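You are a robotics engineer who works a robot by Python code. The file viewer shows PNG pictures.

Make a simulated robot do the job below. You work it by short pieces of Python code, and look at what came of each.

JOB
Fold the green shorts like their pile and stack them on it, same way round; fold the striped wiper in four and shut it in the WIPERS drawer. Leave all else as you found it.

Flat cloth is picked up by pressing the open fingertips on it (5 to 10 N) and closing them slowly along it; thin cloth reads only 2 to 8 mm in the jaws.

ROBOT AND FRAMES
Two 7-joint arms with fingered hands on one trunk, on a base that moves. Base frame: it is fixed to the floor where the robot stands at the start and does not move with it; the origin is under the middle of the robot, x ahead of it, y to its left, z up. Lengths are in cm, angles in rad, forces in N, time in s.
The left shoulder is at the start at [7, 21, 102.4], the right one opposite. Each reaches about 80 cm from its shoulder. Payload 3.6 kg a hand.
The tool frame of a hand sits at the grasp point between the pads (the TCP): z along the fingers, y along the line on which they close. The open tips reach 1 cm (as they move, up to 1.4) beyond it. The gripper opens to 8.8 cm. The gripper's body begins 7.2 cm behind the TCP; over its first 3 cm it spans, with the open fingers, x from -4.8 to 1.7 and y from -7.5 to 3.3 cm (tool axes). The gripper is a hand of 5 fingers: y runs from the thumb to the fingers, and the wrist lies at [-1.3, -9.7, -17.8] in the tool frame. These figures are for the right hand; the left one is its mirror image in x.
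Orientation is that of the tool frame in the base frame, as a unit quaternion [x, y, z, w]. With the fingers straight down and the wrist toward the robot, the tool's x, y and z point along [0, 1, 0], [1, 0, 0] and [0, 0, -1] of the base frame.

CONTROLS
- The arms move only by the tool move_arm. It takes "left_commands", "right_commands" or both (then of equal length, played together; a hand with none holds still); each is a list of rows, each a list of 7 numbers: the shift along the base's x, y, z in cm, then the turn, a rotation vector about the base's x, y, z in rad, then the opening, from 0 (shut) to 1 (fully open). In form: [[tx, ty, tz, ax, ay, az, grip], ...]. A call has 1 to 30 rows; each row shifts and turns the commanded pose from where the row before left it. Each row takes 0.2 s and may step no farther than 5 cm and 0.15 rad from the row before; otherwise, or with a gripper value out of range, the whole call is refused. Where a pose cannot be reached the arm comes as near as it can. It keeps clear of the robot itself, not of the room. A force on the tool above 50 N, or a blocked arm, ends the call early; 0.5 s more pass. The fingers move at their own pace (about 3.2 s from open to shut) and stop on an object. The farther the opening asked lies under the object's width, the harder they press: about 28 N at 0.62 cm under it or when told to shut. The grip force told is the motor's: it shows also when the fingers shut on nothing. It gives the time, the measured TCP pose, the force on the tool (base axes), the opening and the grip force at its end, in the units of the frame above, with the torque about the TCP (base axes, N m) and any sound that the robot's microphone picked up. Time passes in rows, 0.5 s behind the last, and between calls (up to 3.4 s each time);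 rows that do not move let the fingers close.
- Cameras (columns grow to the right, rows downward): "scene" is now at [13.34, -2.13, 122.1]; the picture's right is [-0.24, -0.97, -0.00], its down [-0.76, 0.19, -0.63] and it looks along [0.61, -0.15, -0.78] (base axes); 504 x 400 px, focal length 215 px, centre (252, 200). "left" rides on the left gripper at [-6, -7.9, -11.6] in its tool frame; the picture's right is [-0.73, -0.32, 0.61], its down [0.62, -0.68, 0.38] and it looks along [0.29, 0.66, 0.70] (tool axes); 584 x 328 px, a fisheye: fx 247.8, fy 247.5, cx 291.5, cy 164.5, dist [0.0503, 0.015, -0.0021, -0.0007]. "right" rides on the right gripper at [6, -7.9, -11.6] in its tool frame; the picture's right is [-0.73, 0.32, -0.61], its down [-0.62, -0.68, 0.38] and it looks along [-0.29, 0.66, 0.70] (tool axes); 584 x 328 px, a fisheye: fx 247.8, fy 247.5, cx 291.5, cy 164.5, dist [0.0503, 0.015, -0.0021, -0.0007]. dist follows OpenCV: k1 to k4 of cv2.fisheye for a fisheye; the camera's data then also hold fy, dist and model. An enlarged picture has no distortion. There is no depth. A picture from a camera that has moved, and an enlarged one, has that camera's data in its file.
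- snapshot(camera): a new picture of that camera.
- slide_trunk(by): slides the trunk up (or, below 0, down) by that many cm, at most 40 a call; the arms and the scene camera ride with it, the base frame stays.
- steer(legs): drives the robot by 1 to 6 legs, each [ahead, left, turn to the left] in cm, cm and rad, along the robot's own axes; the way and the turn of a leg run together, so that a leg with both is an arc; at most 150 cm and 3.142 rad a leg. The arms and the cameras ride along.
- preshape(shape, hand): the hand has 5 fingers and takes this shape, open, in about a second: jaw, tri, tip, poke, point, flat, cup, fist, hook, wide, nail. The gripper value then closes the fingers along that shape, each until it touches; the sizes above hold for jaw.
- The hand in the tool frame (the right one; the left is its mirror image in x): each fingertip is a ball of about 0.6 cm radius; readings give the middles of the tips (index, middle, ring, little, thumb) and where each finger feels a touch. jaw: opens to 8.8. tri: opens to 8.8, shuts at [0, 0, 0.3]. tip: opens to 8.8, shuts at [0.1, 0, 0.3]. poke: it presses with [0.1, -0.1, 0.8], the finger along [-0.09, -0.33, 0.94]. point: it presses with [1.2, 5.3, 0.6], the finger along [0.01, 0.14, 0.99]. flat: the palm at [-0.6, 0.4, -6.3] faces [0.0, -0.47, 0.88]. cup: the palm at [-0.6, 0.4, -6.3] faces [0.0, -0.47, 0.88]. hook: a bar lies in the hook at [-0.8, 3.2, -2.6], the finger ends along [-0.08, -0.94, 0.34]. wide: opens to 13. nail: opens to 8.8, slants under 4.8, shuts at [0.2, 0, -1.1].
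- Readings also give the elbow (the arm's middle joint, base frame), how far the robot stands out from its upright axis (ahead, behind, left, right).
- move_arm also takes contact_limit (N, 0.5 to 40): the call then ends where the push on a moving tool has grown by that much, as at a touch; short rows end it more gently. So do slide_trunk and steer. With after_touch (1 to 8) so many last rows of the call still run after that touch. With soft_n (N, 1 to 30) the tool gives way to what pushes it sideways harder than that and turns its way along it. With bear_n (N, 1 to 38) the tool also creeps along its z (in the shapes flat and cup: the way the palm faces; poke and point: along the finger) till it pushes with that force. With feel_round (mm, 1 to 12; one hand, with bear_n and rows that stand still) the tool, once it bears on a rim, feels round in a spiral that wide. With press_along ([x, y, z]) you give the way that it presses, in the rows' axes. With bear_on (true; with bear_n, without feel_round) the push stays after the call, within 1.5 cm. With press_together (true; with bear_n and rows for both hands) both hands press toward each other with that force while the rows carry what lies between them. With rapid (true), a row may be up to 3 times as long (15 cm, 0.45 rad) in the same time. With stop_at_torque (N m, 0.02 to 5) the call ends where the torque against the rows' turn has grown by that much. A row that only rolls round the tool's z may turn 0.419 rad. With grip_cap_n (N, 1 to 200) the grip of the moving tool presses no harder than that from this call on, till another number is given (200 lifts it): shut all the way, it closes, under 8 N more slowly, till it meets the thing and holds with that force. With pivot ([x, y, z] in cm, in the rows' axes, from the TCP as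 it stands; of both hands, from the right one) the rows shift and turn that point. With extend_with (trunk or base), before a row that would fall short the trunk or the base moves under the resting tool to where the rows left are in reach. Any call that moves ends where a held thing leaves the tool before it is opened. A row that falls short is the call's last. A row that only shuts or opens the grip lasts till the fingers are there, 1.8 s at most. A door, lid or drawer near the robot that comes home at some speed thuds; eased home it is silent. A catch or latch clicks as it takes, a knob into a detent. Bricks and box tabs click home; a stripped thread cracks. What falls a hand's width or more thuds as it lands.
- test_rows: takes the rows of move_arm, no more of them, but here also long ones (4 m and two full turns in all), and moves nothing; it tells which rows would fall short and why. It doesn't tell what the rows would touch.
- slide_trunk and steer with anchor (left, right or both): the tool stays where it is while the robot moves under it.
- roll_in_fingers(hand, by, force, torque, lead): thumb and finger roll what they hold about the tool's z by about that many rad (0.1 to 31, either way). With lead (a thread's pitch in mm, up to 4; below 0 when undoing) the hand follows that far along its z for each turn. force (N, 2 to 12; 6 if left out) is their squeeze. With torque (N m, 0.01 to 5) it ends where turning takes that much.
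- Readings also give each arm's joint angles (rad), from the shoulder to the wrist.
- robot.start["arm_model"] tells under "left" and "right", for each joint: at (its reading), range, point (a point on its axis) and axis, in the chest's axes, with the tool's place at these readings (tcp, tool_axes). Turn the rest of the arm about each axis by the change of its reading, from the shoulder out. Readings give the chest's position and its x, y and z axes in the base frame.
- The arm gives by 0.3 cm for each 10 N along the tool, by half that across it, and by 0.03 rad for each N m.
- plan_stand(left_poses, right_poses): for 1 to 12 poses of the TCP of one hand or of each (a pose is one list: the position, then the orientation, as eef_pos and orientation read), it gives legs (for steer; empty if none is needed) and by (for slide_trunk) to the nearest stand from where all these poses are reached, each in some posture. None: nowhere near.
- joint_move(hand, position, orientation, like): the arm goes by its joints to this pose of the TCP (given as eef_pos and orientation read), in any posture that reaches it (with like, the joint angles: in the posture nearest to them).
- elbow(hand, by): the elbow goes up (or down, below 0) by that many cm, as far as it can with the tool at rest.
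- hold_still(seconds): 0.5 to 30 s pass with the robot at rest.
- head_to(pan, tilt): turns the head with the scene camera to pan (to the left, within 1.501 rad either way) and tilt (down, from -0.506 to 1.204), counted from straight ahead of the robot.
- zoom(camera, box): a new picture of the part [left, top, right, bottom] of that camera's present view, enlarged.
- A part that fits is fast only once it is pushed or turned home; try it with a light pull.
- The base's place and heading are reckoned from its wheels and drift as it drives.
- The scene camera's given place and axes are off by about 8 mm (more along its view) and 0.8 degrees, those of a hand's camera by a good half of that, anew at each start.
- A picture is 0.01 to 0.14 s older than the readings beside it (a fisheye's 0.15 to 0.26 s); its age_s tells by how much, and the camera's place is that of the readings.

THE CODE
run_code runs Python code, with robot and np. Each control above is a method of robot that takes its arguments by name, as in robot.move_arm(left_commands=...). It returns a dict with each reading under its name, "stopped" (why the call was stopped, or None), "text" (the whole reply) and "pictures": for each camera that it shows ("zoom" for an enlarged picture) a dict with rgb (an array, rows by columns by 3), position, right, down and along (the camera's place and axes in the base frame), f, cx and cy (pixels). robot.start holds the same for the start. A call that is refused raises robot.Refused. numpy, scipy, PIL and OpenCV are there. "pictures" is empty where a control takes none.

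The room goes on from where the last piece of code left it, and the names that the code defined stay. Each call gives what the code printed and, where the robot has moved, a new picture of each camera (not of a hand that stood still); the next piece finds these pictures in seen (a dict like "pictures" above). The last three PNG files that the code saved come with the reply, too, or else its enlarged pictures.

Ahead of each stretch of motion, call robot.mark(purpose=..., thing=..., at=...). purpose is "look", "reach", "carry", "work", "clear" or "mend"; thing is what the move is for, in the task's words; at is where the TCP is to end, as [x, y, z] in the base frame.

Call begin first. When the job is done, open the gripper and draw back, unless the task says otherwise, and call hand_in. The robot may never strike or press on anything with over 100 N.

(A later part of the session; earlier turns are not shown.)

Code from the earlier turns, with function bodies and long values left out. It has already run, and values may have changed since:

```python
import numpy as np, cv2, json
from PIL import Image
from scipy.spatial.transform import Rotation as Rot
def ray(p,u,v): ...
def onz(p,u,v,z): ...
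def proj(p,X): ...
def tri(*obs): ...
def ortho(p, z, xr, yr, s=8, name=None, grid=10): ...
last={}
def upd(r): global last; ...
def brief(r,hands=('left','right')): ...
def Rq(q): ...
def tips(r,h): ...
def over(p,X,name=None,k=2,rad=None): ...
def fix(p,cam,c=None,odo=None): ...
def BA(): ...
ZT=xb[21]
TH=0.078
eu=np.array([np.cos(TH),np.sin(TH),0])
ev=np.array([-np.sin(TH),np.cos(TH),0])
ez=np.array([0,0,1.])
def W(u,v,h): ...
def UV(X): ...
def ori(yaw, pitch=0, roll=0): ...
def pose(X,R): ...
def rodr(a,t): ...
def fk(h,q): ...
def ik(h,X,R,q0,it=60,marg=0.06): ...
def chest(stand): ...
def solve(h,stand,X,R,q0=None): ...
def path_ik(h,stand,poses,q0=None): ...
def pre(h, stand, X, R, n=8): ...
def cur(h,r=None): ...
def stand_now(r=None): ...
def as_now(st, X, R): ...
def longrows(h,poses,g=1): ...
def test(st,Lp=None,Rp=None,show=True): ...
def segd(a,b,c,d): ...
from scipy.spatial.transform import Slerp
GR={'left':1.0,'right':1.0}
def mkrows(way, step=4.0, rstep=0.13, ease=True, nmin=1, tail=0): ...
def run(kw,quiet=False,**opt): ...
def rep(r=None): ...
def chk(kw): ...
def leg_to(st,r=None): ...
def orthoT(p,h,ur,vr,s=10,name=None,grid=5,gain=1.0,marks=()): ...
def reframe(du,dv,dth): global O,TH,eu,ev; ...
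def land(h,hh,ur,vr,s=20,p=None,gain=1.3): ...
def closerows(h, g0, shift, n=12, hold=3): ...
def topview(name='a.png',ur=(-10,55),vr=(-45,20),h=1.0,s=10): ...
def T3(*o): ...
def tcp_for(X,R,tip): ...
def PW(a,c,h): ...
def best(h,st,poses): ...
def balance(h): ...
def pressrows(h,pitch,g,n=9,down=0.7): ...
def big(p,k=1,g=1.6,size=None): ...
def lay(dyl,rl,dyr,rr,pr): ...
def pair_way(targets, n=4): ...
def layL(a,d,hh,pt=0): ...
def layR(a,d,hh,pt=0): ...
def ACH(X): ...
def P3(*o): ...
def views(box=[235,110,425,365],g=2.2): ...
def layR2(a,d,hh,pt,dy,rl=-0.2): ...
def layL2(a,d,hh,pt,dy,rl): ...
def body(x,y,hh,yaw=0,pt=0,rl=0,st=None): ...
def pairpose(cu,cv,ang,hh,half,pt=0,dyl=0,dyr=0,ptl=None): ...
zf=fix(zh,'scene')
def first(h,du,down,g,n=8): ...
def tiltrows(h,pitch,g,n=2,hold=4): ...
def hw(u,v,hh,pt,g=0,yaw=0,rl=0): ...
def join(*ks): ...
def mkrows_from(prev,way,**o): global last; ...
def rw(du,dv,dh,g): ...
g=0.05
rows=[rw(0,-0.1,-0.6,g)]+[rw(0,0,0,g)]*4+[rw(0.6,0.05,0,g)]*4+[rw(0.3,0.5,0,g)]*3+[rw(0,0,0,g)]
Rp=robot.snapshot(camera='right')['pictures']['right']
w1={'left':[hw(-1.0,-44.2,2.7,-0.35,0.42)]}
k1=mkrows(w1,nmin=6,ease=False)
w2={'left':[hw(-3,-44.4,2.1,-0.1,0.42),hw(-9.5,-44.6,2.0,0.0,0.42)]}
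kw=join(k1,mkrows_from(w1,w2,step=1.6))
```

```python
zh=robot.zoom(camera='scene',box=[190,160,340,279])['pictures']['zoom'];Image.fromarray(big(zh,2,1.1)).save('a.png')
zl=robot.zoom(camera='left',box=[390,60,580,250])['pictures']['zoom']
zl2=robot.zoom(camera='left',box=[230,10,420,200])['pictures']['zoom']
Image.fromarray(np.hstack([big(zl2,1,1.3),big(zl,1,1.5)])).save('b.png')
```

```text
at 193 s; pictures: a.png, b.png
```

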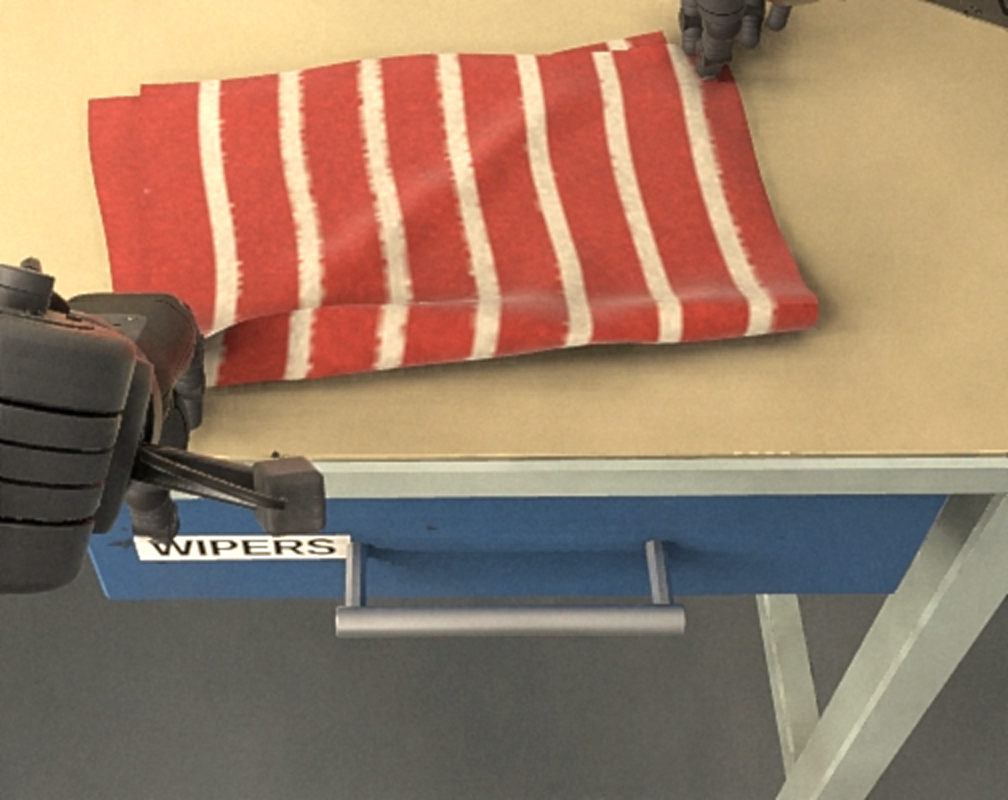

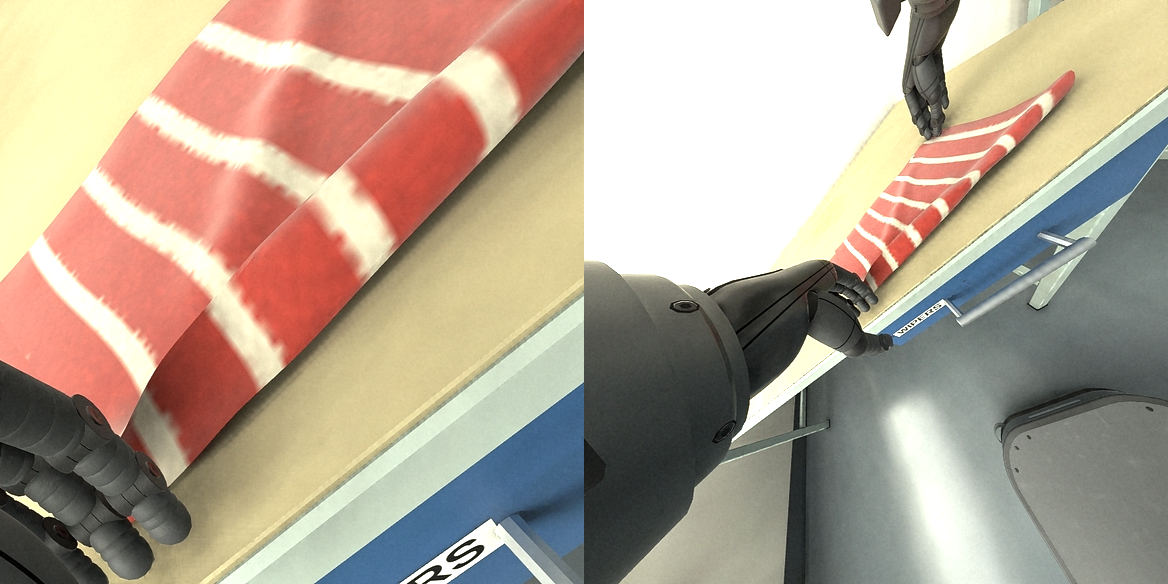

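```python
fh,fl=fix(zh,'scene'),fix(zl,'left')
print('bar L',T3((fh,168,311),(fl,962-584,321)),'bar R',T3((fh,342,309),(fl,1093-584,242)))
print('post L base',T3((fh,178,272),(fl,948-584,302)),'post R base',T3((fh,327,272),(fl,1040-584,234)))
print('old view',T3((zf,176,227.5),(fl,962-584,321)),T3((zf,366,228),(fl,1093-584,242)))
print('edge',UV(onz(fh,250,228,ZT+0.3)),UV(onz(fh,500,227,ZT+0.3)))
print('front bottom-left',T3((fh,54,299),(fl,900-584,345)))
```

```text
bar L (array([-11.9, -51.2,  -7.3]), [0.14, 0.14]) bar R (array([-11.5, -66.5,  -8.6]), [0.23, 0.23])
post L base (array([ -9. , -51.7,  -6.1]), [0.25, 0.25]) post R base (array([ -7.4, -65.7,  -9. ]), [0.08, 0.08])
old view (array([-12.3, -51.2,  -5.4]), [0.08, 0.08]) (array([-11.4, -66.8,  -9.2]), [0.14, 0.14])
edge [ -8.12757123 -58.11386617   0.3       ] [ -8.0930778  -78.83655137   0.3       ]
front bottom-left (array([ -7.8, -39.3, -13.7]), [0.01, 0.01])
at 193 s; pictures: none, as the robot has not moved
```

```python
for st in ((-53.1,-55.8,0,112.6),(-62,-50,0,112.6),(-66,-50,0,112.6),(-70,-52,0,112.6),(-66,-44,0,112.6)):
  for pt,rl,yaw in ((-0.5,0.0,0),(-0.5,0.3,0.0),(-0.7,0.3,0.1)):
    R_=ori(TH+yaw,pt,rl)
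    Rp=[(W(-14,-60,-2),R_)]+[(W(-11.6-d,-60,-8.6),R_) for d in (0,10,15,20,25,30,34)]
    print(st,pt,rl,test(st,None,Rp,show=False)[:120].replace('\n',' '))
```

```text
(-53.1, -55.8, 0, 112.6) -0.5 0.0 right hand would fall short: row 7, 8 (row 7: the arm would meet the robot's body; short by 5.0 cm and 0.0 rad; no clear
(-53.1, -55.8, 0, 112.6) -0.5 0.3 right hand would fall short: row 7, 8 (row 7: the arm would meet the robot's body; short by 3.4 cm and 0.0 rad; no clear
(-53.1, -55.8, 0, 112.6) -0.7 0.3 right hand would fall short: row 7, 8 (row 7: the arm would meet the robot's body; short by 4.2 cm and 0.0 rad; no clear
(-62, -50, 0, 112.6) -0.5 0.0 every row is in reach
(-62, -50, 0, 112.6) -0.5 0.3 every row is in reach
(-62, -50, 0, 112.6) -0.7 0.3 every row is in reach
(-66, -50, 0, 112.6) -0.5 0.0 every row is in reach
(-66, -50, 0, 112.6) -0.5 0.3 every row is in reach
(-66, -50, 0, 112.6) -0.7 0.3 every row is in reach
(-70, -52, 0, 112.6) -0.5 0.0 every row is in reach
(-70, -52, 0, 112.6) -0.5 0.3 every row is in reach
(-70, -52, 0, 112.6) -0.7 0.3 every row is in reach
(-66, -44, 0, 112.6) -0.5 0.0 every row is in reach
(-66, -44, 0, 112.6) -0.5 0.3 every row is in reach
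(-66, -44, 0, 112.6) -0.7 0.3 every row is in reach
at 193 s; pictures: scene
```

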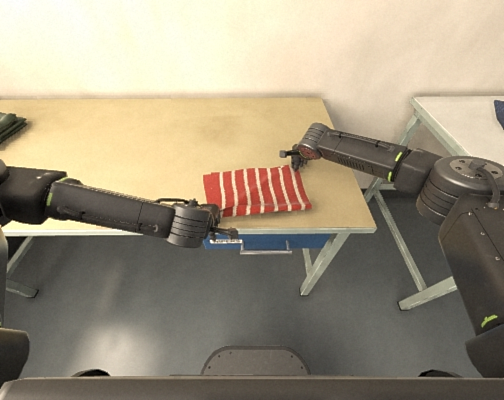

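```python
A2=0.14
def opp(cu,cv,ang,hh,sep=14.6,rl=0.25,rr=-0.1,pl=0,pr=0,hl=0):
    d=np.array([np.cos(ang),np.sin(ang)])*sep/2
    return (W(cu+d[0],cv+d[1],hh+hl),ori(TH+ang-np.pi/2,pl,rl)),(W(cu-d[0],cv-d[1],hh),ori(TH+ang+np.pi/2,pr,rr))
print(ori(np.pi/2,0,-0.2).as_matrix().round(2)[:,2],ori(-np.pi/2,0,0.2).as_matrix().round(2)[:,2])
for u0 in (-53.1,-56,-58):
  for rl,rr in ((0.15,-0.1),(0.3,-0.15),(0.42,-0.2)):
    st=(u0,-55.8,0,112.6)
    seq=[opp(6.3,-55.7,A2,8,rl=rl,rr=rr),opp(6.3,-55.7,A2,1.3,rl=rl,rr=rr),opp(6.3,-55.7,A2,17,rl=rl,rr=rr),opp(-21,-52,0,17,rl=0.1,rr=0),opp(-21.5,-52,0,2,rl=0.1,rr=0),opp(-21.5,-64,0,-11.5,rl=0.1,rr=0),opp(-21.5,-70,0,-11.5,rl=0.1,rr=0)]
    print(st,rl,rr,test(st,[s[0] for s in seq],[s[1] for s in seq],show=False)[:230].replace('\n',' '))
for pt,rl,yaw in ((-0.4,0.3,0),(-0.4,0.45,0.0),(-0.4,0.3,0.2),(-0.3,0.45,0.2)):
    R_=ori(TH+yaw,pt,rl)
    Rp=[(W(-14,-60.3,-2),R_)]+[(W(-11.6-d,-60.3,-8.6),R_) for d in (0,10,20,26,28,30)]
    print(pt,rl,yaw,test(stand_now(),None,Rp,show=False)[:120].replace('\n',' '))
```

```text
[ 0.2  -0.   -0.98] [ 0.2   0.   -0.98]
(-53.1, -55.8, 0, 112.6) 0.15 -0.1 every row is in reach
(-53.1, -55.8, 0, 112.6) 0.3 -0.15 every row is in reach
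(-53.1, -55.8, 0, 112.6) 0.42 -0.2 every row is in reach
(-56, -55.8, 0, 112.6) 0.15 -0.1 left hand would fall short: row 1, 2, 3 (row 1: the arm is stretched; short by 0.6 cm and 0.035 rad; another posture of the arm reaches the last pose; with extend_with the robot looks for a place from which the rows are in reach)
(-56, -55.8, 0, 112.6) 0.3 -0.15 every row is in reach
(-56, -55.8, 0, 112.6) 0.42 -0.2 every row is in reach
(-58, -55.8, 0, 112.6) 0.15 -0.1 left hand would fall short: row 1, 2, 3 (row 1: the arm is stretched; short by 2.0 cm and 0.087 rad; another posture of the arm reaches the last pose; with extend_with the robot looks for a place from which the rows are in reach)
(-58, -55.8, 0, 112.6) 0.3 -0.15 left hand would fall short: row 2, 3 (row 2: the arm is stretched; short by 6.6 cm and 0.0 rad; another posture of the arm reaches the last pose; with extend_with the robot looks for a place from which the rows are in reach)
(-58, -55.8, 0, 112.6) 0.42 -0.2 every row is in reach
-0.4 0.3 0 right hand would fall short: row 6, 7 (row 6: the arm would meet the robot's body; short by 0.4 cm and 0.0 rad; no clear
-0.4 0.45 0.0 right hand would fall short: row 7 (row 7: the arm would meet the robot's body; short by 1.1 cm and 0.0 rad; no clear po
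-0.4 0.3 0.2 every row is in reach
-0.3 0.45 0.2 every row is in reach
at 193 s; pictures: scene
```

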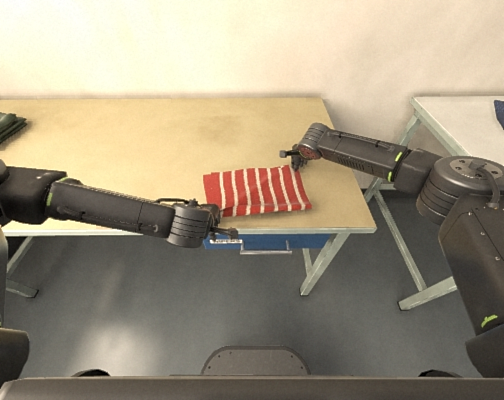

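```python
RH=ori(TH+0.2,-0.45,0.25);zH=RH.as_matrix()[:,2];print(RH.as_matrix().round(2))
BAR=W(-11.6,-59.8,-8.5)
way={'right':[hw(13,-69,6.5,0,0.1),hw(-4,-65,8,-0.2,0.25,0.1,0.1),(W(-14.5,-61.5,4),RH,0.36),(BAR-5*zH,RH,0.36)],
     'left':[hw(-9,-43.5,5,0,0.45),hw(-3,-40,10,0,0.55,-0.5,0.05),hw(2,-39,11,0,0.65,-0.9,0.1),hw(4,-39,11,0,0.75,-1.1,0.1)]}
kw=mkrows(way,step=3.5)
if chk(kw):
    robot.mark(purpose='reach',thing='WIPERS drawer',at=list(map(float,BAR)))
    r=run(kw)
    Rp=robot.snapshot(camera='right')['pictures']['right']
    P=[BAR+k*ev for k in (-6.8,0,8.6)]
    Image.fromarray(over(dict(fix(Rp,'right'),rgb=big(Rp,1,1.5)),P)).save('a.png')
    _=topview('b.png',ur=(-15,35),vr=(-85,-30),h=0.6,s=14)
```

```text
[[-0.35  0.87  0.34]
 [ 0.91  0.23  0.35]
 [ 0.22  0.43 -0.87]]
14 rows: right hand would fall short: row 10 (row 10: joint 4 at its end (1 is at the shoulder); short by 0.5 cm and 0.017 rad; another posture of the arm reaches the last pose; with extend_with the robot looks for a place from which the rows are in reach)
at 193 s; pictures: scene
```

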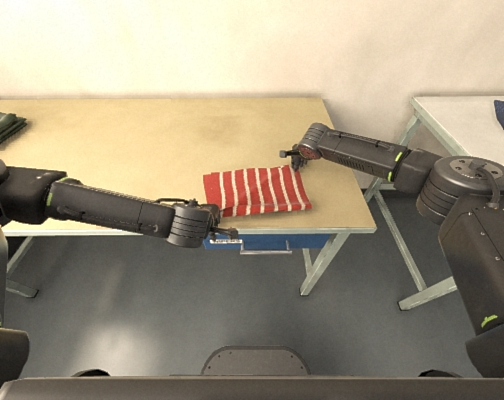

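```python
RH=ori(TH+0.03,-0.48,0.15);zH=RH.as_matrix()[:,2]
way['right']=[hw(13,-69,6.5,0,0.1),hw(-4,-65,7.5,-0.1,0.25,0.03,0.05),hw(-13.3,-61.3,3,-0.25,0.36,0.03,0.1),(BAR-5*zH,RH,0.36)]
kw=mkrows(way,step=3.5)
if chk(kw):
    robot.mark(purpose='reach',thing='WIPERS drawer',at=list(map(float,BAR)))
    r=run(kw)
    Rp=robot.snapshot(camera='right')['pictures']['right']
    P=[BAR+k*ev for k in (-6.8,0,8.6)]
    Image.fromarray(over(dict(fix(Rp,'right'),rgb=big(Rp,1,1.5)),P)).save('a.png')
    _=topview('b.png',ur=(-15,35),vr=(-85,-30),h=0.6,s=14)
```

```text
13 rows: right hand would fall short: row 11, 12, 13 (row 11: joint 3, 6 at its end (1 is at the shoulder); short by 1.1 cm and 0.035 rad; another posture of the arm reaches the last pose; with extend_with the robot looks for a place from which the rows are in reach)
at 193 s; pictures: scene
```

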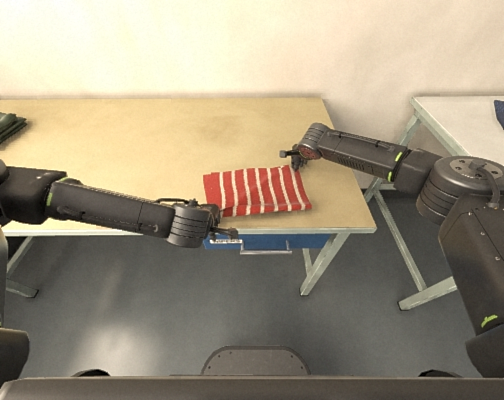

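```python
good=[]
for pt in (-0.4,-0.55,-0.7):
  for rl in (0.1,0.25,0.4):
    for yaw in (0.0,0.15,0.3):
        R_=ori(TH+yaw,pt,rl);z_=R_.as_matrix()[:,2]
        w=[hw(13,-69,6.5,0,0.1),hw(-4,-65,7.5,-0.1,0.25,yaw/2,rl/2),hw(-13.3,-61.3,3,pt/2,0.36,yaw,rl),(BAR-5*z_,R_,0.36),(BAR+0.8*z_,R_,0.36)]
        k=mkrows({'right':w},step=3.5)
        k['right_commands']+=[rw(-4,0,0,0.36)]*7
        t=robot.test_rows(**k)['text'].split('\n')[0]
        print(pt,rl,yaw,len(k['right_commands']),t[:110])
```

```text
-0.4 0.1 0.0 22 right hand would fall short: row 12, 13, 16, 17, 18, 19, 20, 21, 22 (row 12: joint 3, 6 at its end (1 is at th
-0.4 0.1 0.15 22 right hand would fall short: row 12, 13, 16, 17, 18, 19, 20, 21, 22 (row 12: joint 3, 6 at its end (1 is at th
-0.4 0.1 0.3 22 every row is in reach
-0.4 0.25 0.0 22 right hand would fall short: row 12, 13, 16, 17, 18, 19, 20, 21, 22 (row 12: joint 3, 6 at its end (1 is at th
-0.4 0.25 0.15 22 every row is in reach
-0.4 0.25 0.3 22 every row is in reach
-0.4 0.4 0.0 22 every row is in reach
-0.4 0.4 0.15 22 every row is in reach
-0.4 0.4 0.3 22 every row is in reach
-0.55 0.1 0.0 22 right hand would fall short: row 11, 12, 13, 16, 17, 18, 19, 20, 21, 22 (row 11: joint 3, 6 at its end (1 is a
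-0.55 0.1 0.15 22 right hand would fall short: row 11, 12, 13, 16, 17, 18, 19, 20, 21, 22 (row 11: joint 3, 6 at its end (1 is a
-0.55 0.1 0.3 22 every row is in reach
-0.55 0.25 0.0 22 right hand would fall short: row 11, 12, 13, 16, 17, 18, 19, 20, 21, 22 (row 11: joint 3, 6 at its end (1 is a
-0.55 0.25 0.15 22 right hand would fall short: row 22 (row 22: the arm would meet the robot's body; short by 0.5 cm and 0.0 rad;
-0.55 0.25 0.3 22 every row is in reach
-0.55 0.4 0.0 22 right hand would fall short: row 22 (row 22: the arm would meet the robot's body; short by 1.0 cm and 0.0 rad;
-0.55 0.4 0.15 22 every row is in reach
-0.55 0.4 0.3 22 every row is in reach
-0.7 0.1 0.0 23 right hand would fall short: row 11, 12, 13, 14, 17, 18, 19, 20, 21, 22, 23 (row 11: joint 3, 6 at its end (1 
-0.7 0.1 0.15 23 right hand would fall short: row 11, 12, 13, 14, 17, 18, 19, 20, 21, 22, 23 (row 11: joint 3, 6 at its end (1 
-0.7 0.1 0.3 23 right hand would fall short: row 23 (row 23: the arm would meet the robot's body; short by 1.2 cm and 0.0 rad;
-0.7 0.25 0.0 23 right hand would fall short: row 11, 12, 13, 14, 17, 18, 19, 20, 21, 22, 23 (row 11: joint 3, 6 at its end (1 
-0.7 0.25 0.15 23 right hand would fall short: row 23 (row 23: the arm would meet the robot's body; short by 1.6 cm and 0.0 rad;
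-0.7 0.25 0.3 23 every row is in reach
-0.7 0.4 0.0 23 right hand would fall short: row 23 (row 23: the arm would meet the robot's body; short by 2.0 cm and 0.0 rad;
-0.7 0.4 0.15 23 every row is in reach
-0.7 0.4 0.3 23 every row is in reach
at 193 s; pictures: scene
```

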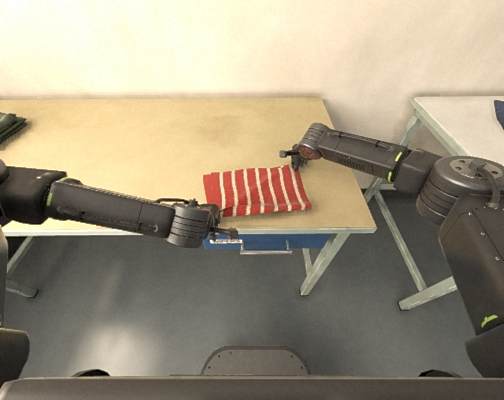

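```python
for pt,rl,yaw in ((-0.45,0.33,0.1),(-0.42,0.4,0.1)):
    RH=ori(TH+yaw,pt,rl);zH=RH.as_matrix()[:,2]
    way['right']=[hw(13,-69,6.5,0,0.1),hw(-4,-65,7.5,-0.1,0.25,yaw/2,rl/2),hw(-13.3,-61.8,3,pt/2,0.36,yaw,rl),(BAR-5*zH,RH,0.36)]
    kw=mkrows(way,step=3.5)
    k={'right_commands':kw['right_commands']+[[*map(float,zH*2.8),0,0,0,0.36]]*2+[rw(-4,0,0,0.36)]*7}
    if chk(k) and chk(kw): break
else: raise SystemExit
robot.mark(purpose='reach',thing='WIPERS drawer',at=list(map(float,BAR)))
r=run(kw)
Rp=robot.snapshot(camera='right')['pictures']['right']
P=[BAR+k*ev for k in (-6.8,0,8.6)]
Image.fromarray(over(dict(fix(Rp,'right'),rgb=big(Rp,1,1.5)),P)).save('a.png')
_=topview('b.png',ur=(-15,35),vr=(-85,-30),h=0.6,s=14)
```

```text
22 rows: every row is in reach
13 rows: every row is in reach
t 196.6 stopped None stand [-53.12 -55.78  -0.   112.53]
   left uvh [  3.95 -39.    11.02] F [-1.3, 0.4, 0.2] open 6.56 gf 0.1 elbow [-24. -13.  35.]
   right uvh [-13.56 -61.66  -4.44] F [-0.9, -1.7, 1.3] open 3.01 gf 0.0 elbow [-29. -98.  16.]
    left joints allow a turn about the tool's z of [1.047, -0.349]
    right joints allow a turn about the tool's z of [0.349, -5.061]
at 197 s; pictures: scene, right, left, a.png, b.png
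```

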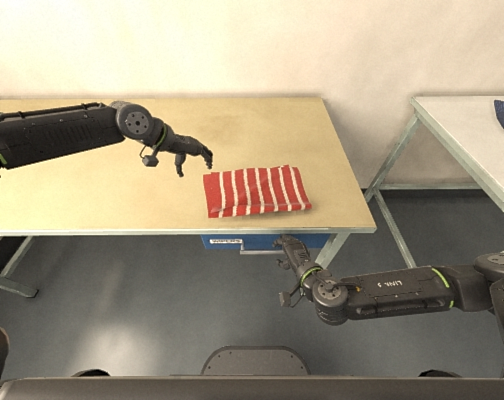

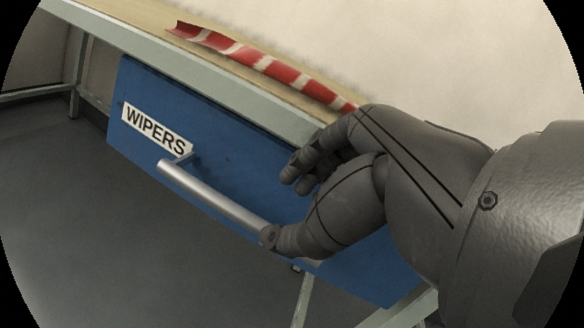

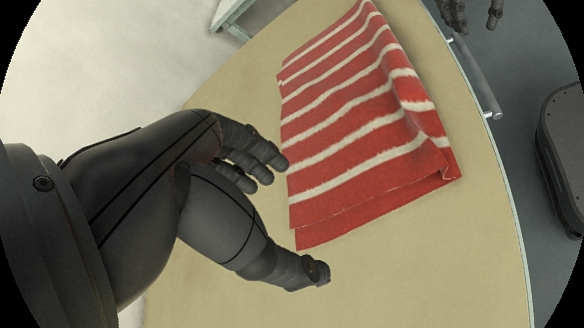

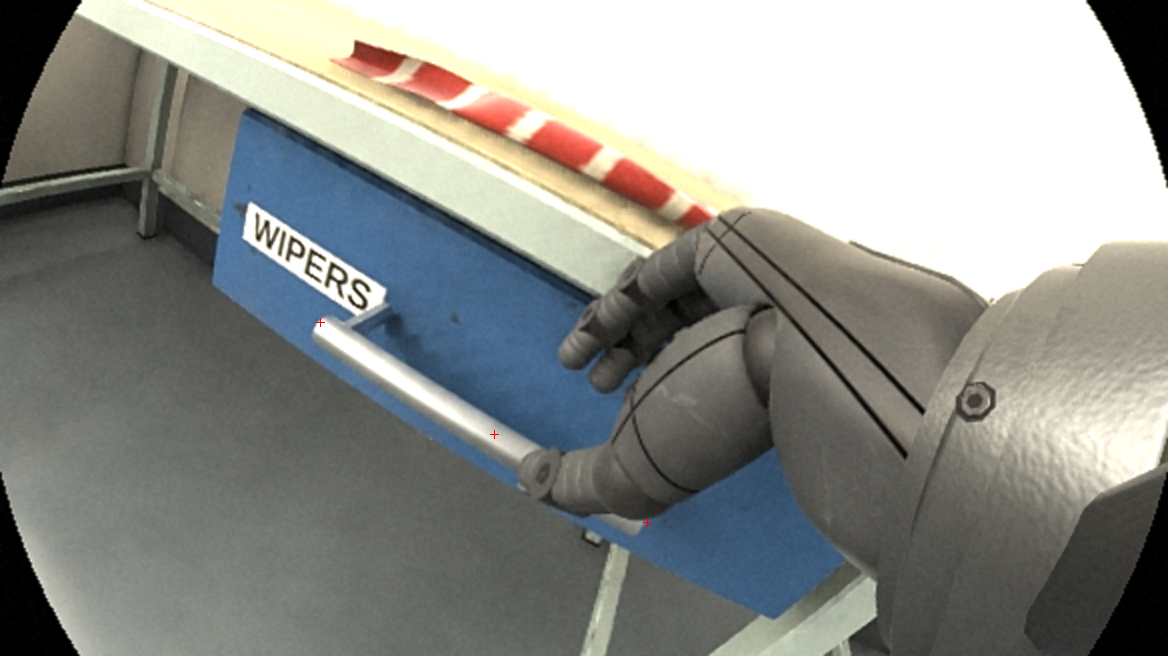

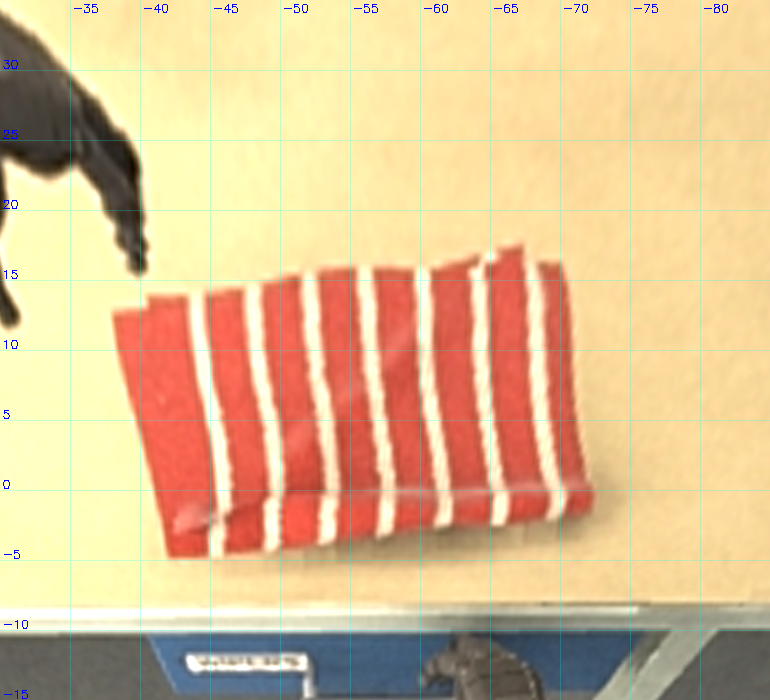

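```python
Rf=fix(Rp,'right');Lf=fix(seen['left'],'left')
t1=T3((fh,168,311),(Rf,159,165),(Lf,498,115));print('bar L',t1)
print('bar R',T3((fh,342,309),(Rf,320,263)))
print('panel top-left',T3((Rf,123,54),(Rf,123,54)) if False else '', 'panel bottom-left',T3((fh,54,299),(Rf,106,142)),'post base',T3((fh,178,272),(Rf,193,155)))
for uv in ((123,54),(280,143),(386,309)):
    o,d=ray(Rf,*uv);t=((W(-7.5,0,0)-o)@eu)/(d@eu);print(uv,UV(o+t*d).round(1))
```

```text
bar L (array([-11.4, -51. ,  -9. ]), [0.17, 0.13, 0.09])
bar R (array([-10.8, -66.8,  -9.6]), [0.02, 0.02])
panel top-left  panel bottom-left (array([ -7.2, -39.1, -14.8]), [0.03, 0.03]) post base (array([ -7.2, -51.7,  -9.2]), [0.02, 0.02])
(123, 54) [ -7.5 -39.8  -3.4]
(280, 143) [ -7.5 -59.   -3.5]
(386, 309) [ -7.5 -77.7 -14.1]
at 197 s; pictures: none, as the robot has not moved
```

```python
BAR=W(-11.3,-59.8,-9.1)
kw=mkrows({'right':[(BAR-2.5*zH,RH,0.36),(BAR+0.9*zH,RH,0.36)]},step=1.5)
robot.mark(purpose='reach',thing='WIPERS drawer',at=list(map(float,BAR+0.9*zH)))
r=run(kw,contact_limit=6)
if not r['stopped']:
    r=run(dict(right_commands=[[0,0,0,0,0,0,0.0]]*2),grip_cap_n=25);print(r['right_fingertips'])
```

```text
t 199.9 stopped None stand [-53.12 -55.78  -0.   112.67]
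   left uvh [  3.94 -39.    11.03] F [-1.1, 0.2, 0.1] open 6.56 gf 0.1 elbow [-24. -13.  35.]
   right uvh [-10.96 -59.49  -9.79] F [-3.1, -1.9, 2.2] open 2.98 gf 0.0 elbow [-28. -94.  13.]
    right_touch [None, [-1.13, 4.96, -2.44], [-2.64, 3.61, -0.82], None, None]
    right joints allow a turn about the tool's z of [1.222, -1.222]
t 202.0 stopped None stand [-53.12 -55.78  -0.   112.66]
   left uvh [  4.01 -39.06  11.02] F [-0.7, 0.3, 0.1] open 6.56 gf 0.1 elbow [-24. -13.  35.]
   right uvh [-10.88 -59.5  -10.09] F [-2.7, -1.9, -1.2] open 0.16 gf 25.0 elbow [-28. -94.  13.]
    left_mean force [-0.93, 0.23, 0.02]
    right_mean force [-1.4, -1.71, 0.99]
    right_touch [[0.6, 0.82, -0.46], None, None, None, [0.16, -0.29, -0.82]]
    right joints allow a turn about the tool's z of [1.222, -1.222]
[[0.46, 0.64, 0.27], [-0.89, 0.16, 0.14], [-2.27, 0.16, -0.01], [-3.53, 0.4, -0.92], [0.12, -0.28, 0.1]]
at 202 s; pictures: scene, right
```

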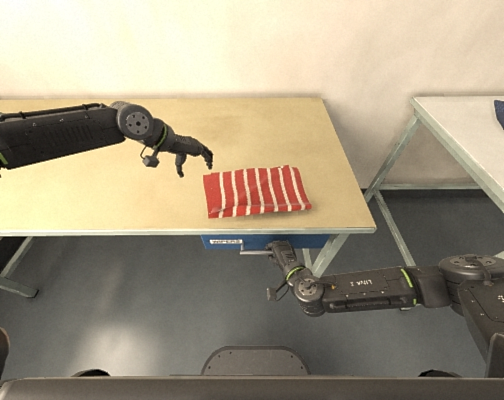

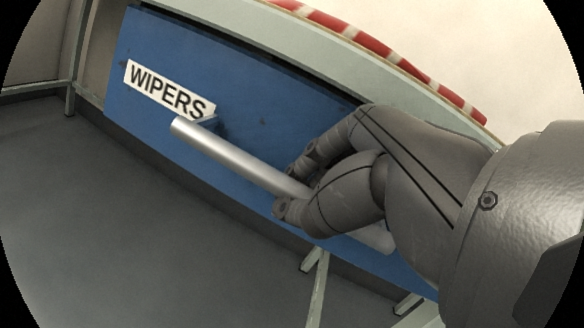

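```python
rows=[rw(-d,0,0,0) for d in (0.5,0.8,1.2,1.6,2,2,2,2,2,1.6,1.2)]
robot.mark(purpose='work',thing='WIPERS drawer',at=list(map(float,W(-38,-59.5,-10))))
r=run(dict(right_commands=rows),soft_n=6);print([l for l in r['text'].split('\n') if 'sound' in l or 'heard' in l])
```

```text
t 204.7 stopped None stand [-53.12 -55.78  -0.   112.67]
   left uvh [  4.04 -39.04  10.97] F [-0.8, -0.1, 0.3] open 6.56 gf 0.0 elbow [-24. -13.  35.]
   right uvh [-27.53 -59.55 -10.27] F [5.2, -2.6, -1.5] open 0.22 gf 25.3 elbow [-36. -95.   8.]
    right_touch [[0.44, 1.02, -0.39], [-0.47, 1.35, -0.92], None, [-3.91, 0.83, -2.64], [0.08, -0.08, -0.55]]
    right joints allow a turn about the tool's z of [1.396, -2.094]
[]
at 205 s; pictures: scene, right
```

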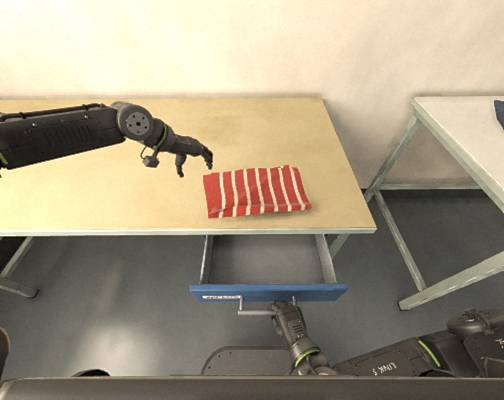

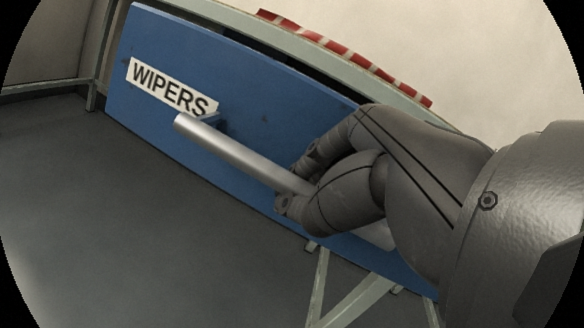

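```python
for n in (12,11,10,9):
    rows=[rw(-0.5,0,0,0)]*(2*n)
    tr_=[rw(-n/3,0,0,0)]*3+[[*map(float,-zH*2),0,0,0,0.36]]*2+[rw(0,-1,3,0.36)]*2+[rw(3,-1,3,0.36)]*2
    if chk(dict(right_commands=tr_)): break
print(n)
r=run(dict(right_commands=[rw(-0.5,0,0,0)]*(2*n)),soft_n=6,contact_limit=10)
print(r['text'][:300])
```

```text
9 rows: right hand would fall short: row 4, 5, 8, 9 (row 4: the arm would meet the robot's body; short by 1.9 cm and 0.0 rad; the last pose is in reach with the trunk moved by 10.0 cm; with extend_with the robot looks for a place from which the rows are in reach)
9 rows: right hand would fall short: row 8, 9 (row 8: joint 4 at its end (1 is at the shoulder); short by 4.5 cm and 0.0 rad; the last pose is in reach with the trunk moved by 10.0 cm; with extend_with the robot looks for a place from which the rows are in reach)
9 rows: right hand would fall short: row 7, 8, 9 (row 7: joint 4 at its end (1 is at the shoulder); short by 0.6 cm and 0.0 rad; the last pose is in reach with the trunk moved by 10.0 cm; with extend_with the robot looks for a place from which the rows are in reach)
9 rows: right hand would fall short: row 7, 8, 9 (row 7: joint 4 at its end (1 is at the shoulder); short by 1.0 cm and 0.0 rad; the last pose is in reach with the trunk moved by 10.0 cm; with extend_with the robot looks for a place from which the rows are in reach)
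9
t 208.8 stopped None stand [-53.12 -55.78  -0.   112.66]
   left uvh [  4.02 -39.05  10.97] F [-0.9, -0.1, 0.2] open 6.56 gf 0.0 elbow [-24. -13.  35.]
   right uvh [-36.51 -59.59 -10.27] F [5.0, -3.3, -2.5] open 0.22 gf 25.2 elbow [-44. -95.   7.]
    right_touch [[0.47, 1.01, -0.46], [-0.38, 1.41, -0.87], None, [-3.94, 0.84, -2.65], [0.05, 0.06, -0.53]]
    right joints allow a turn about the tool's z of [0.873, -3.84]
t: 208.8
left_eef_pos: [69.73, -6.66, 92.62]
left_orientation: [0.964, 0.26, 0.047, -0.014]
left_force: [-0.9, -0.1, 0.2]
left_wrist_torque: [0.03, -0.12, 0.05]
left_opening: 6.56
left_gripper_force: 0.0
left_shape: jaw
left_fingertips: [[-0.51, 3.91, 0.32], [1.0, 3.93, 0.29], [2.41, 3.95, 0.02], [3
at 209 s; pictures: scene, right
```

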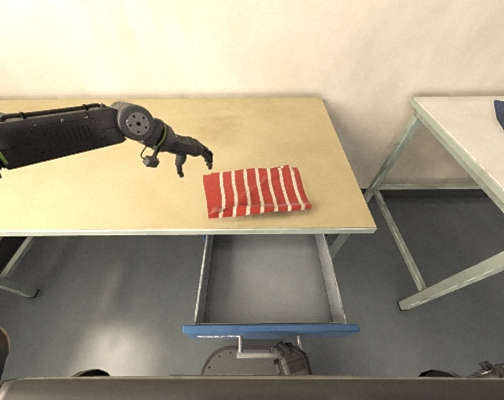

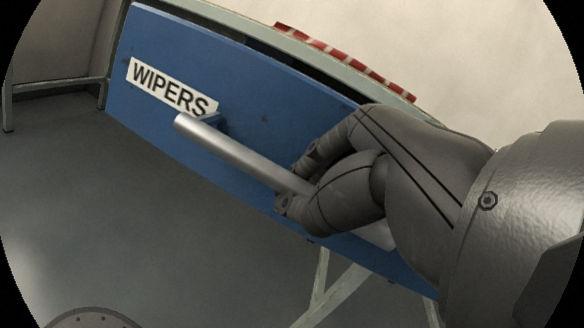

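```python
zd=robot.zoom(camera='scene',box=[170,215,380,381])['pictures']['zoom'];Image.fromarray(big(zd,2,1.3)).save('a.png')
XB,RB=cur('right');XB2=XB-2*eu
PL2,PR2=opp(6.3,-55.7,A2,8,rl=0.25,rr=-0.1)
for name,mid in dict(a=[hw(-38.5,-62,-2.5,-0.1,0.36,0.3,0.35),hw(-31,-63,3,0.1,0.5,0.8,0.15),hw(-15,-61,7,0,0.7,1.4,0)],
                     b=[hw(-38,-62.5,-2.5,0.1,0.36,0.2,0.35),hw(-30,-63,2,0.2,0.5,0.7,0.15),hw(-15,-61,7,0,0.7,1.4,0)],
                     c=[hw(-38.5,-63,-2.5,-0.1,0.36,0.5,0.45),hw(-30,-64,2,0.0,0.5,1.0,0.2),hw(-15,-61,7,0,0.7,1.5,0)]).items():
    w=[(XB2,RB,0.3),(XB2-3.2*zH,RB,0.36)]+mid+[(*PR2,0.8)]
    k=mkrows({'right':w},step=4,rstep=0.14);print(name,end=' ');chk(k)
```

```text
a 18 rows: right hand would fall short: row 4, 5, 6, 7, 8, 9, 10, 11, 12, 13, 14 (row 4: joint 4 at its end (1 is at the shoulder); short by 1.2 cm and 0.087 rad; another posture of the arm reaches the last pose; with extend_with the robot looks for a place from which the rows are in reach)
b 20 rows: right hand would fall short: row 4, 5, 6, 7, 8, 9, 10, 11, 12, 13, 14, 15, 16 (row 4: joint 4 at its end (1 is at the shoulder); short by 0.9 cm and 0.087 rad; another posture of the arm reaches the last pose; with extend_with the robot looks for a place from which the rows are in reach)
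c 19 rows: right hand would fall short: row 4, 5, 6, 7, 8, 9, 10, 11, 12, 13, 14, 15 (row 4: joint 4 at its end (1 is at the shoulder); short by 0.4 cm and 0.035 rad; another posture of the arm reaches the last pose; with extend_with the robot looks for a place from which the rows are in reach)
at 209 s; pictures: scene, a.png
```

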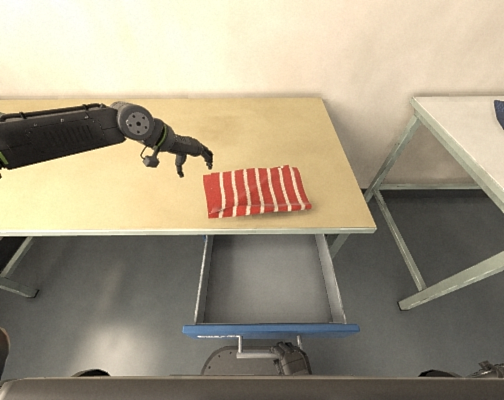

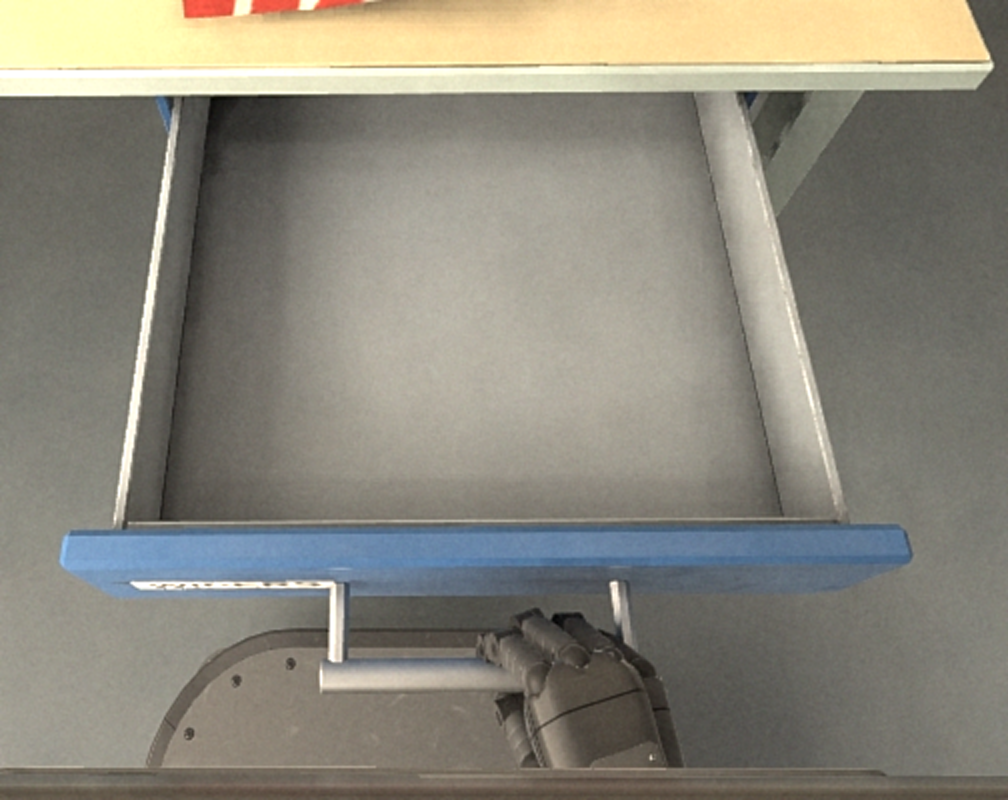

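```python
fd=fix(zd,'scene')
print('panel top',[UV(onz(fd,u/2,v/2,ZT-3.4)).round(1) for u,v in ((70,532),(900,526),(62,562),(912,555))])
for hh in (-12.5,-13.5,-14.5): print('floor',hh,[UV(onz(fd,u/2,v/2,ZT+hh)).round(1) for u,v in ((163,518),(781,515),(210,100),(695,95))])
for hh in (-4,-5,-6): print('rim',hh,[UV(onz(fd,u/2,v/2,ZT+hh)).round(1) for u,v in ((127,520),(836,520),(182,100),(738,95))])
cands=dict(a=[hw(-38.5,-64,-3,-0.45,0.36,0.3,0.7),hw(-35,-66,1,-0.45,0.4,0.4,0.85),hw(-22,-64,3,-0.35,0.5,0.9,0.5),hw(-10,-60,7,-0.15,0.7,1.4,0.1)],
 b=[hw(-38.5,-66,-3,-0.45,0.36,0.5,0.55),hw(-35,-69,0,-0.5,0.4,0.9,0.5),hw(-22,-66,3,-0.45,0.5,1.3,0.2),hw(-10,-60,7,-0.2,0.7,1.6,0.0)],
 c=[hw(-38.5,-66,-3,-0.55,0.36,0.5,0.45),hw(-35,-69,-0.3,-0.7,0.4,1.0,0.2),hw(-22,-66,3,-0.6,0.5,1.5,0.0),hw(-10,-60,7,-0.3,0.7,1.65,0.0)])
for name,mid in cands.items():
    w=[(XB2,RB,0.3),(XB2-3.2*zH,RB,0.36)]+mid+[(*PR2,0.8)]
    k=mkrows({'right':w},step=4,rstep=0.14);print(name,end=' ');chk(k)
```

```text
panel top [array([-31.4, -39.4,  -3.4]), array([-31.1, -78.5,  -3.4]), array([-32.6, -39.3,  -3.4]), array([-32.3, -78.7,  -3.4])]
floor -12.5 [array([-29.4, -41.9, -12.5]), array([-29.2, -75.9, -12.5]), array([ -3.3, -41.6, -12.5]), array([ -3. , -75.9, -12.5])]
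floor -13.5 [array([-29.2, -41.7, -13.5]), array([-29.1, -76.3, -13.5]), array([ -2.8, -41.4, -13.5]), array([ -2.5, -76.3, -13.5])]
floor -14.5 [array([-29.1, -41.5, -14.5]), array([-28.9, -76.6, -14.5]), array([ -2.2, -41.2, -14.5]), array([ -1.9, -76.6, -14.5])]
rim -4 [array([-30.8, -41.9,  -4. ]), array([-30.8, -75.8,  -4. ]), array([ -8.1, -41.6,  -4. ]), array([ -7.8, -75.8,  -4. ])]
rim -5 [array([-30.6, -41.7,  -5. ]), array([-30.6, -76.1,  -5. ]), array([ -7.5, -41.4,  -5. ]), array([ -7.2, -76.2,  -5. ])]
rim -6 [array([-30.5, -41.4,  -6. ]), array([-30.5, -76.5,  -6. ]), array([ -6.9, -41.1,  -6. ]), array([ -6.7, -76.6,  -6. ])]
a 18 rows: right hand would fall short: row 7 (row 7: joint 7 at its end (1 is at the shoulder); short by 0.7 cm and 0.017 rad; another posture of the arm reaches the last pose; with extend_with the robot looks for a place from which the rows are in reach)
b 19 rows: right hand would fall short: row 8, 9, 15 (row 8: joint 7 at its end (1 is at the shoulder); short by 0.9 cm and 0.052 rad; another posture of the arm reaches the last pose; with extend_with the robot looks for a place from which the rows are in reach)
c 19 rows: right hand would fall short: row 10, 11, 12, 13 (row 10: joint 7 at its end (1 is at the shoulder); short by 3.0 cm and 0.105 rad; another posture of the arm reaches the last pose; with extend_with the robot looks for a place from which the rows are in reach)
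at 209 s; pictures: scene
```

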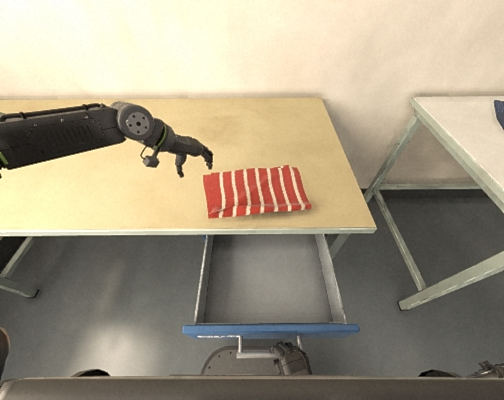

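```python
HP={'right':np.array([[0.5,2.2,1],[-0.9,2.2,1],[-2.3,2.2,0.7],[-3.9,2.2,-0.6],[0,-2.4,1],[-4.8,3,-3],[-4.8,3.3,-7.2],[-1,5.2,-2.5],[1.7,3.3,-7.2],[0,-5.7,-8],[-4.8,-7.5,-9],[6,-7.9,-9.8],[7.8,-7.9,-11.6],[6,-9.7,-11.6]])}
HP['left']=HP['right']*np.array([-1,1,1])
def boxd(P,lo,hi): return np.linalg.norm(np.maximum(0,np.maximum(np.array(lo)-P,P-np.array(hi))),axis=1).min()
def clear(h,rows,d,skip=0,start=None):
    X,R=start or cur(h);out=[]
    for r_ in rows:
        X=X+np.array(r_[:3]);R=Rot.from_rotvec(r_[3:6])*R
        P=np.array([UV(p) for p in X+R.apply(HP[h])])
        out.append(min(boxd(P,(-7.25-d,-78.7,-15),(-5.2-d,-39.2,-3.3)),boxd(P,(-8.1,-89,-3),(60,80,0.2)),boxd(P,(-7-d,-77,-15),(0,-76,-4.5)),boxd(P,(-7-d,-41.7,-15),(0,-40.7,-4.5))))
    return np.round(out[skip:],1)
rng=np.random.default_rng(0);found=[]
for it in range(40):
    y1,y2=rng.uniform(0.1,0.5),rng.uniform(0.1,0.9);p1,p2=rng.uniform(-0.5,-0.1),rng.uniform(-0.45,0.1);r1,r2=rng.uniform(0.5,0.95),rng.uniform(0.3,0.8);v1=rng.uniform(-70,-62)
    mid=[hw(-39.5,(v1-61)/2,-3,-0.42,0.36,(y1+0.1)/2,(r1+0.33)/2),hw(-37,v1,0.8,p1,0.4,y1,r1),hw(-22,v1,2.5,p2,0.5,y2,r2),hw(-10,-61,6.5,-0.1,0.7,1.2,0.1)]
    w=[(XB2,RB,0.3),(XB2-3.2*zH,RB,0.36)]+mid+[(*PR2,0.8)]
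    k=mkrows({'right':w},step=4,rstep=0.14)
    c=clear('right',k['right_commands'],27.6,skip=3).min()
    if c<0.8: continue
    if 'every row' in robot.test_rows(**k)['text']:
        found.append((len(k['right_commands']),c,mid));print(len(k['right_commands']),c,np.round([y1,y2,p1,p2,r1,r2,v1],2))
        if len(found)>=5: break
```

```text
23 1.0 [  0.35   0.32  -0.48  -0.44   0.87   0.76 -65.15]
at 209 s; pictures: scene
```

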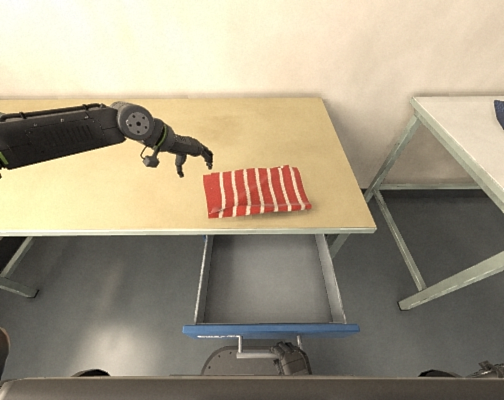

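```python
r=run(dict(right_commands=[rw(-0.5,0,0,0)]*4),soft_n=6,contact_limit=10,quiet=True)
robot.mark(purpose='clear',thing='WIPERS drawer',at=list(map(float,cur('right')[0]-3.2*zH)))
r=run(dict(right_commands=[rw(0.2,0,0,0.15),rw(0.1,0,0,0.3),rw(0,0,0,0.34),rw(0,0,0,0.34)]))
XB2,RB=cur('right');found=[]
for it in range(40):
    y1,y2,p1,p2,r1,r2,v1=np.array([0.35,0.35,-0.48,-0.42,0.87,0.76,-65.15])+rng.normal(size=7)*np.array([.08,.15,.05,.08,.06,.08,1.2])*(it>0)
    mid=[hw(-39.8,(v1-61)/2,-3,-0.45,0.36,(y1+0.1)/2,(r1+0.33)/2),hw(-37.3,v1,1.0,p1,0.4,y1,r1),hw(-22,v1,3,p2,0.5,y2,r2),hw(-10,-61,7,-0.1,0.7,1.2,0.1)]
    w=[(XB2-3.4*zH,RB,0.36)]+mid+[(*PR2,0.8)]
    k=mkrows({'right':w},step=4,rstep=0.14)
    c=clear('right',k['right_commands'],27.6,skip=2)
    if c.min()<0.9: continue
    if 'every row' in robot.test_rows(**k)['text']:
        found.append((c.min(),k,w));print(len(k['right_commands']),c.min(),np.round([y1,y2,p1,p2,r1,r2,v1],2))
        if len(found)>=6: break
```

```text
t 211.8 stopped None stand [-53.12 -55.78  -0.   112.53]
   left uvh [  3.98 -39.04  10.97] F [-0.9, 0.1, 0.4] open 6.56 gf 0.0 elbow [-24. -14.  35.]
   right uvh [-38.51 -59.52 -10.  ] F [-0.9, -1.7, 1.0] open 2.98 gf 0.1 elbow [-47. -96.   7.]
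    left_mean force [-0.78, 0.15, 0.52]
    right_mean force [-0.75, -1.71, 0.86]
    right joints allow a turn about the tool's z of [0.524, -3.665]
22 1.5 [  0.35   0.35  -0.48  -0.42   0.87   0.76 -65.15]
22 1.4 [  0.33   0.27  -0.63  -0.41   0.81   0.68 -65.92]
22 1.2 [  0.43   0.33  -0.46  -0.45   0.87   0.74 -64.8 ]
23 1.3 [  0.36   0.25  -0.52  -0.36   0.89   0.73 -64.27]
24 1.1 [  0.46   0.19  -0.51  -0.34   0.91   0.78 -63.76]
21 1.4 [  0.37   0.41  -0.44  -0.43   0.85   0.69 -66.22]
at 212 s; pictures: scene, right
```

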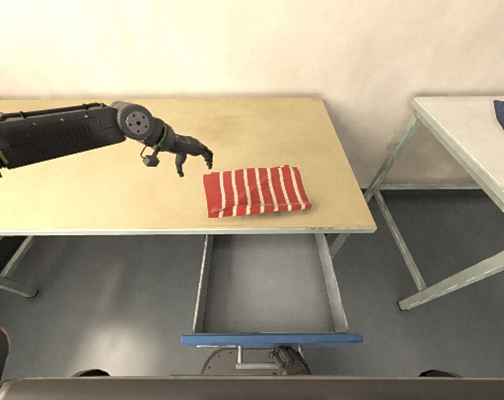

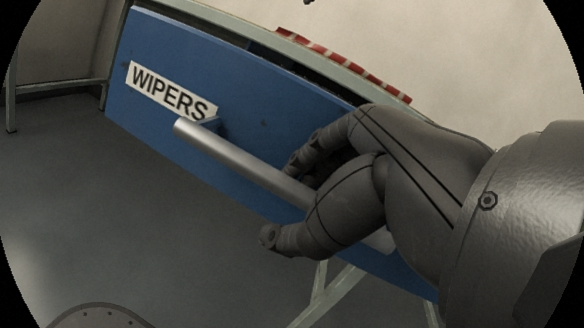

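```python
A2=0.14;C2=(6.1,-55.4);SEP=14.3
def opp2(hh): return opp(*C2,A2,hh,sep=SEP,rl=0.2,rr=-0.1,pl=-0.012,pr=-0.012)
w=found[0][2]
(PLa,PRa),(PLb,PRb)=opp2(7),opp2(3.0)
wr=w[:-1]+[(*PRa,0.85),(*PRb,0.85)]
XL,RLn=cur('left');sl=Slerp([0,1],Rot.concatenate([RLn,PLa[1]]))
wl=[(XL+(PLa[0]+np.array([0,0,3])-XL)*f,sl(f),0.85) for f in (0.03,0.12,0.25,0.55,0.85)]+[(*PLa,0.85),(*PLb,0.85)]
kw=mkrows({'left':wl,'right':wr},step=3.8,rstep=0.135)
print(clear('right',kw['right_commands'],27.6))
if chk(kw):
    robot.mark(purpose='reach',thing='striped wiper',at=list(map(float,PRb[0])))
    r=run(kw)
    Lp=robot.snapshot(camera='left')['pictures']['left'];Rp=robot.snapshot(camera='right')['pictures']['right']
    Image.fromarray(np.hstack([land('left',0.8,(-8,22),(-75,-35),p=Lp,gain=1,s=15),land('right',0.8,(-8,22),(-75,-35),p=Rp,gain=1,s=15)])).save('a.png')
```

```text
[0.7 1.7 1.6 1.5 1.3 2.4 3.2 3.5 4.2 6.7 7.6 7.6 6.6 6.  6.  6.  6.  6.  5.7 5.6 5.7 5.7 4.2 1.8]
24 rows: every row is in reach
t 217.3 stopped None stand [-53.12 -55.78  -0.   112.71]
   left uvh [ 13.29 -54.42   2.96] F [-1.2, 0.6, 0.5] open 7.49 gf 0.0 elbow [-16. -31.  27.]
   right uvh [ -1.02 -56.41   2.98] F [-0.3, -0.4, 0.2] open 7.55 gf 0.0 elbow [-17. -85.  37.]
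    left joints allow a turn about the tool's z of [0.175, -0.349]
    right joints allow a turn about the tool's z of [0.524, -1.047]
at 217 s; pictures: scene, right, left, a.png
```

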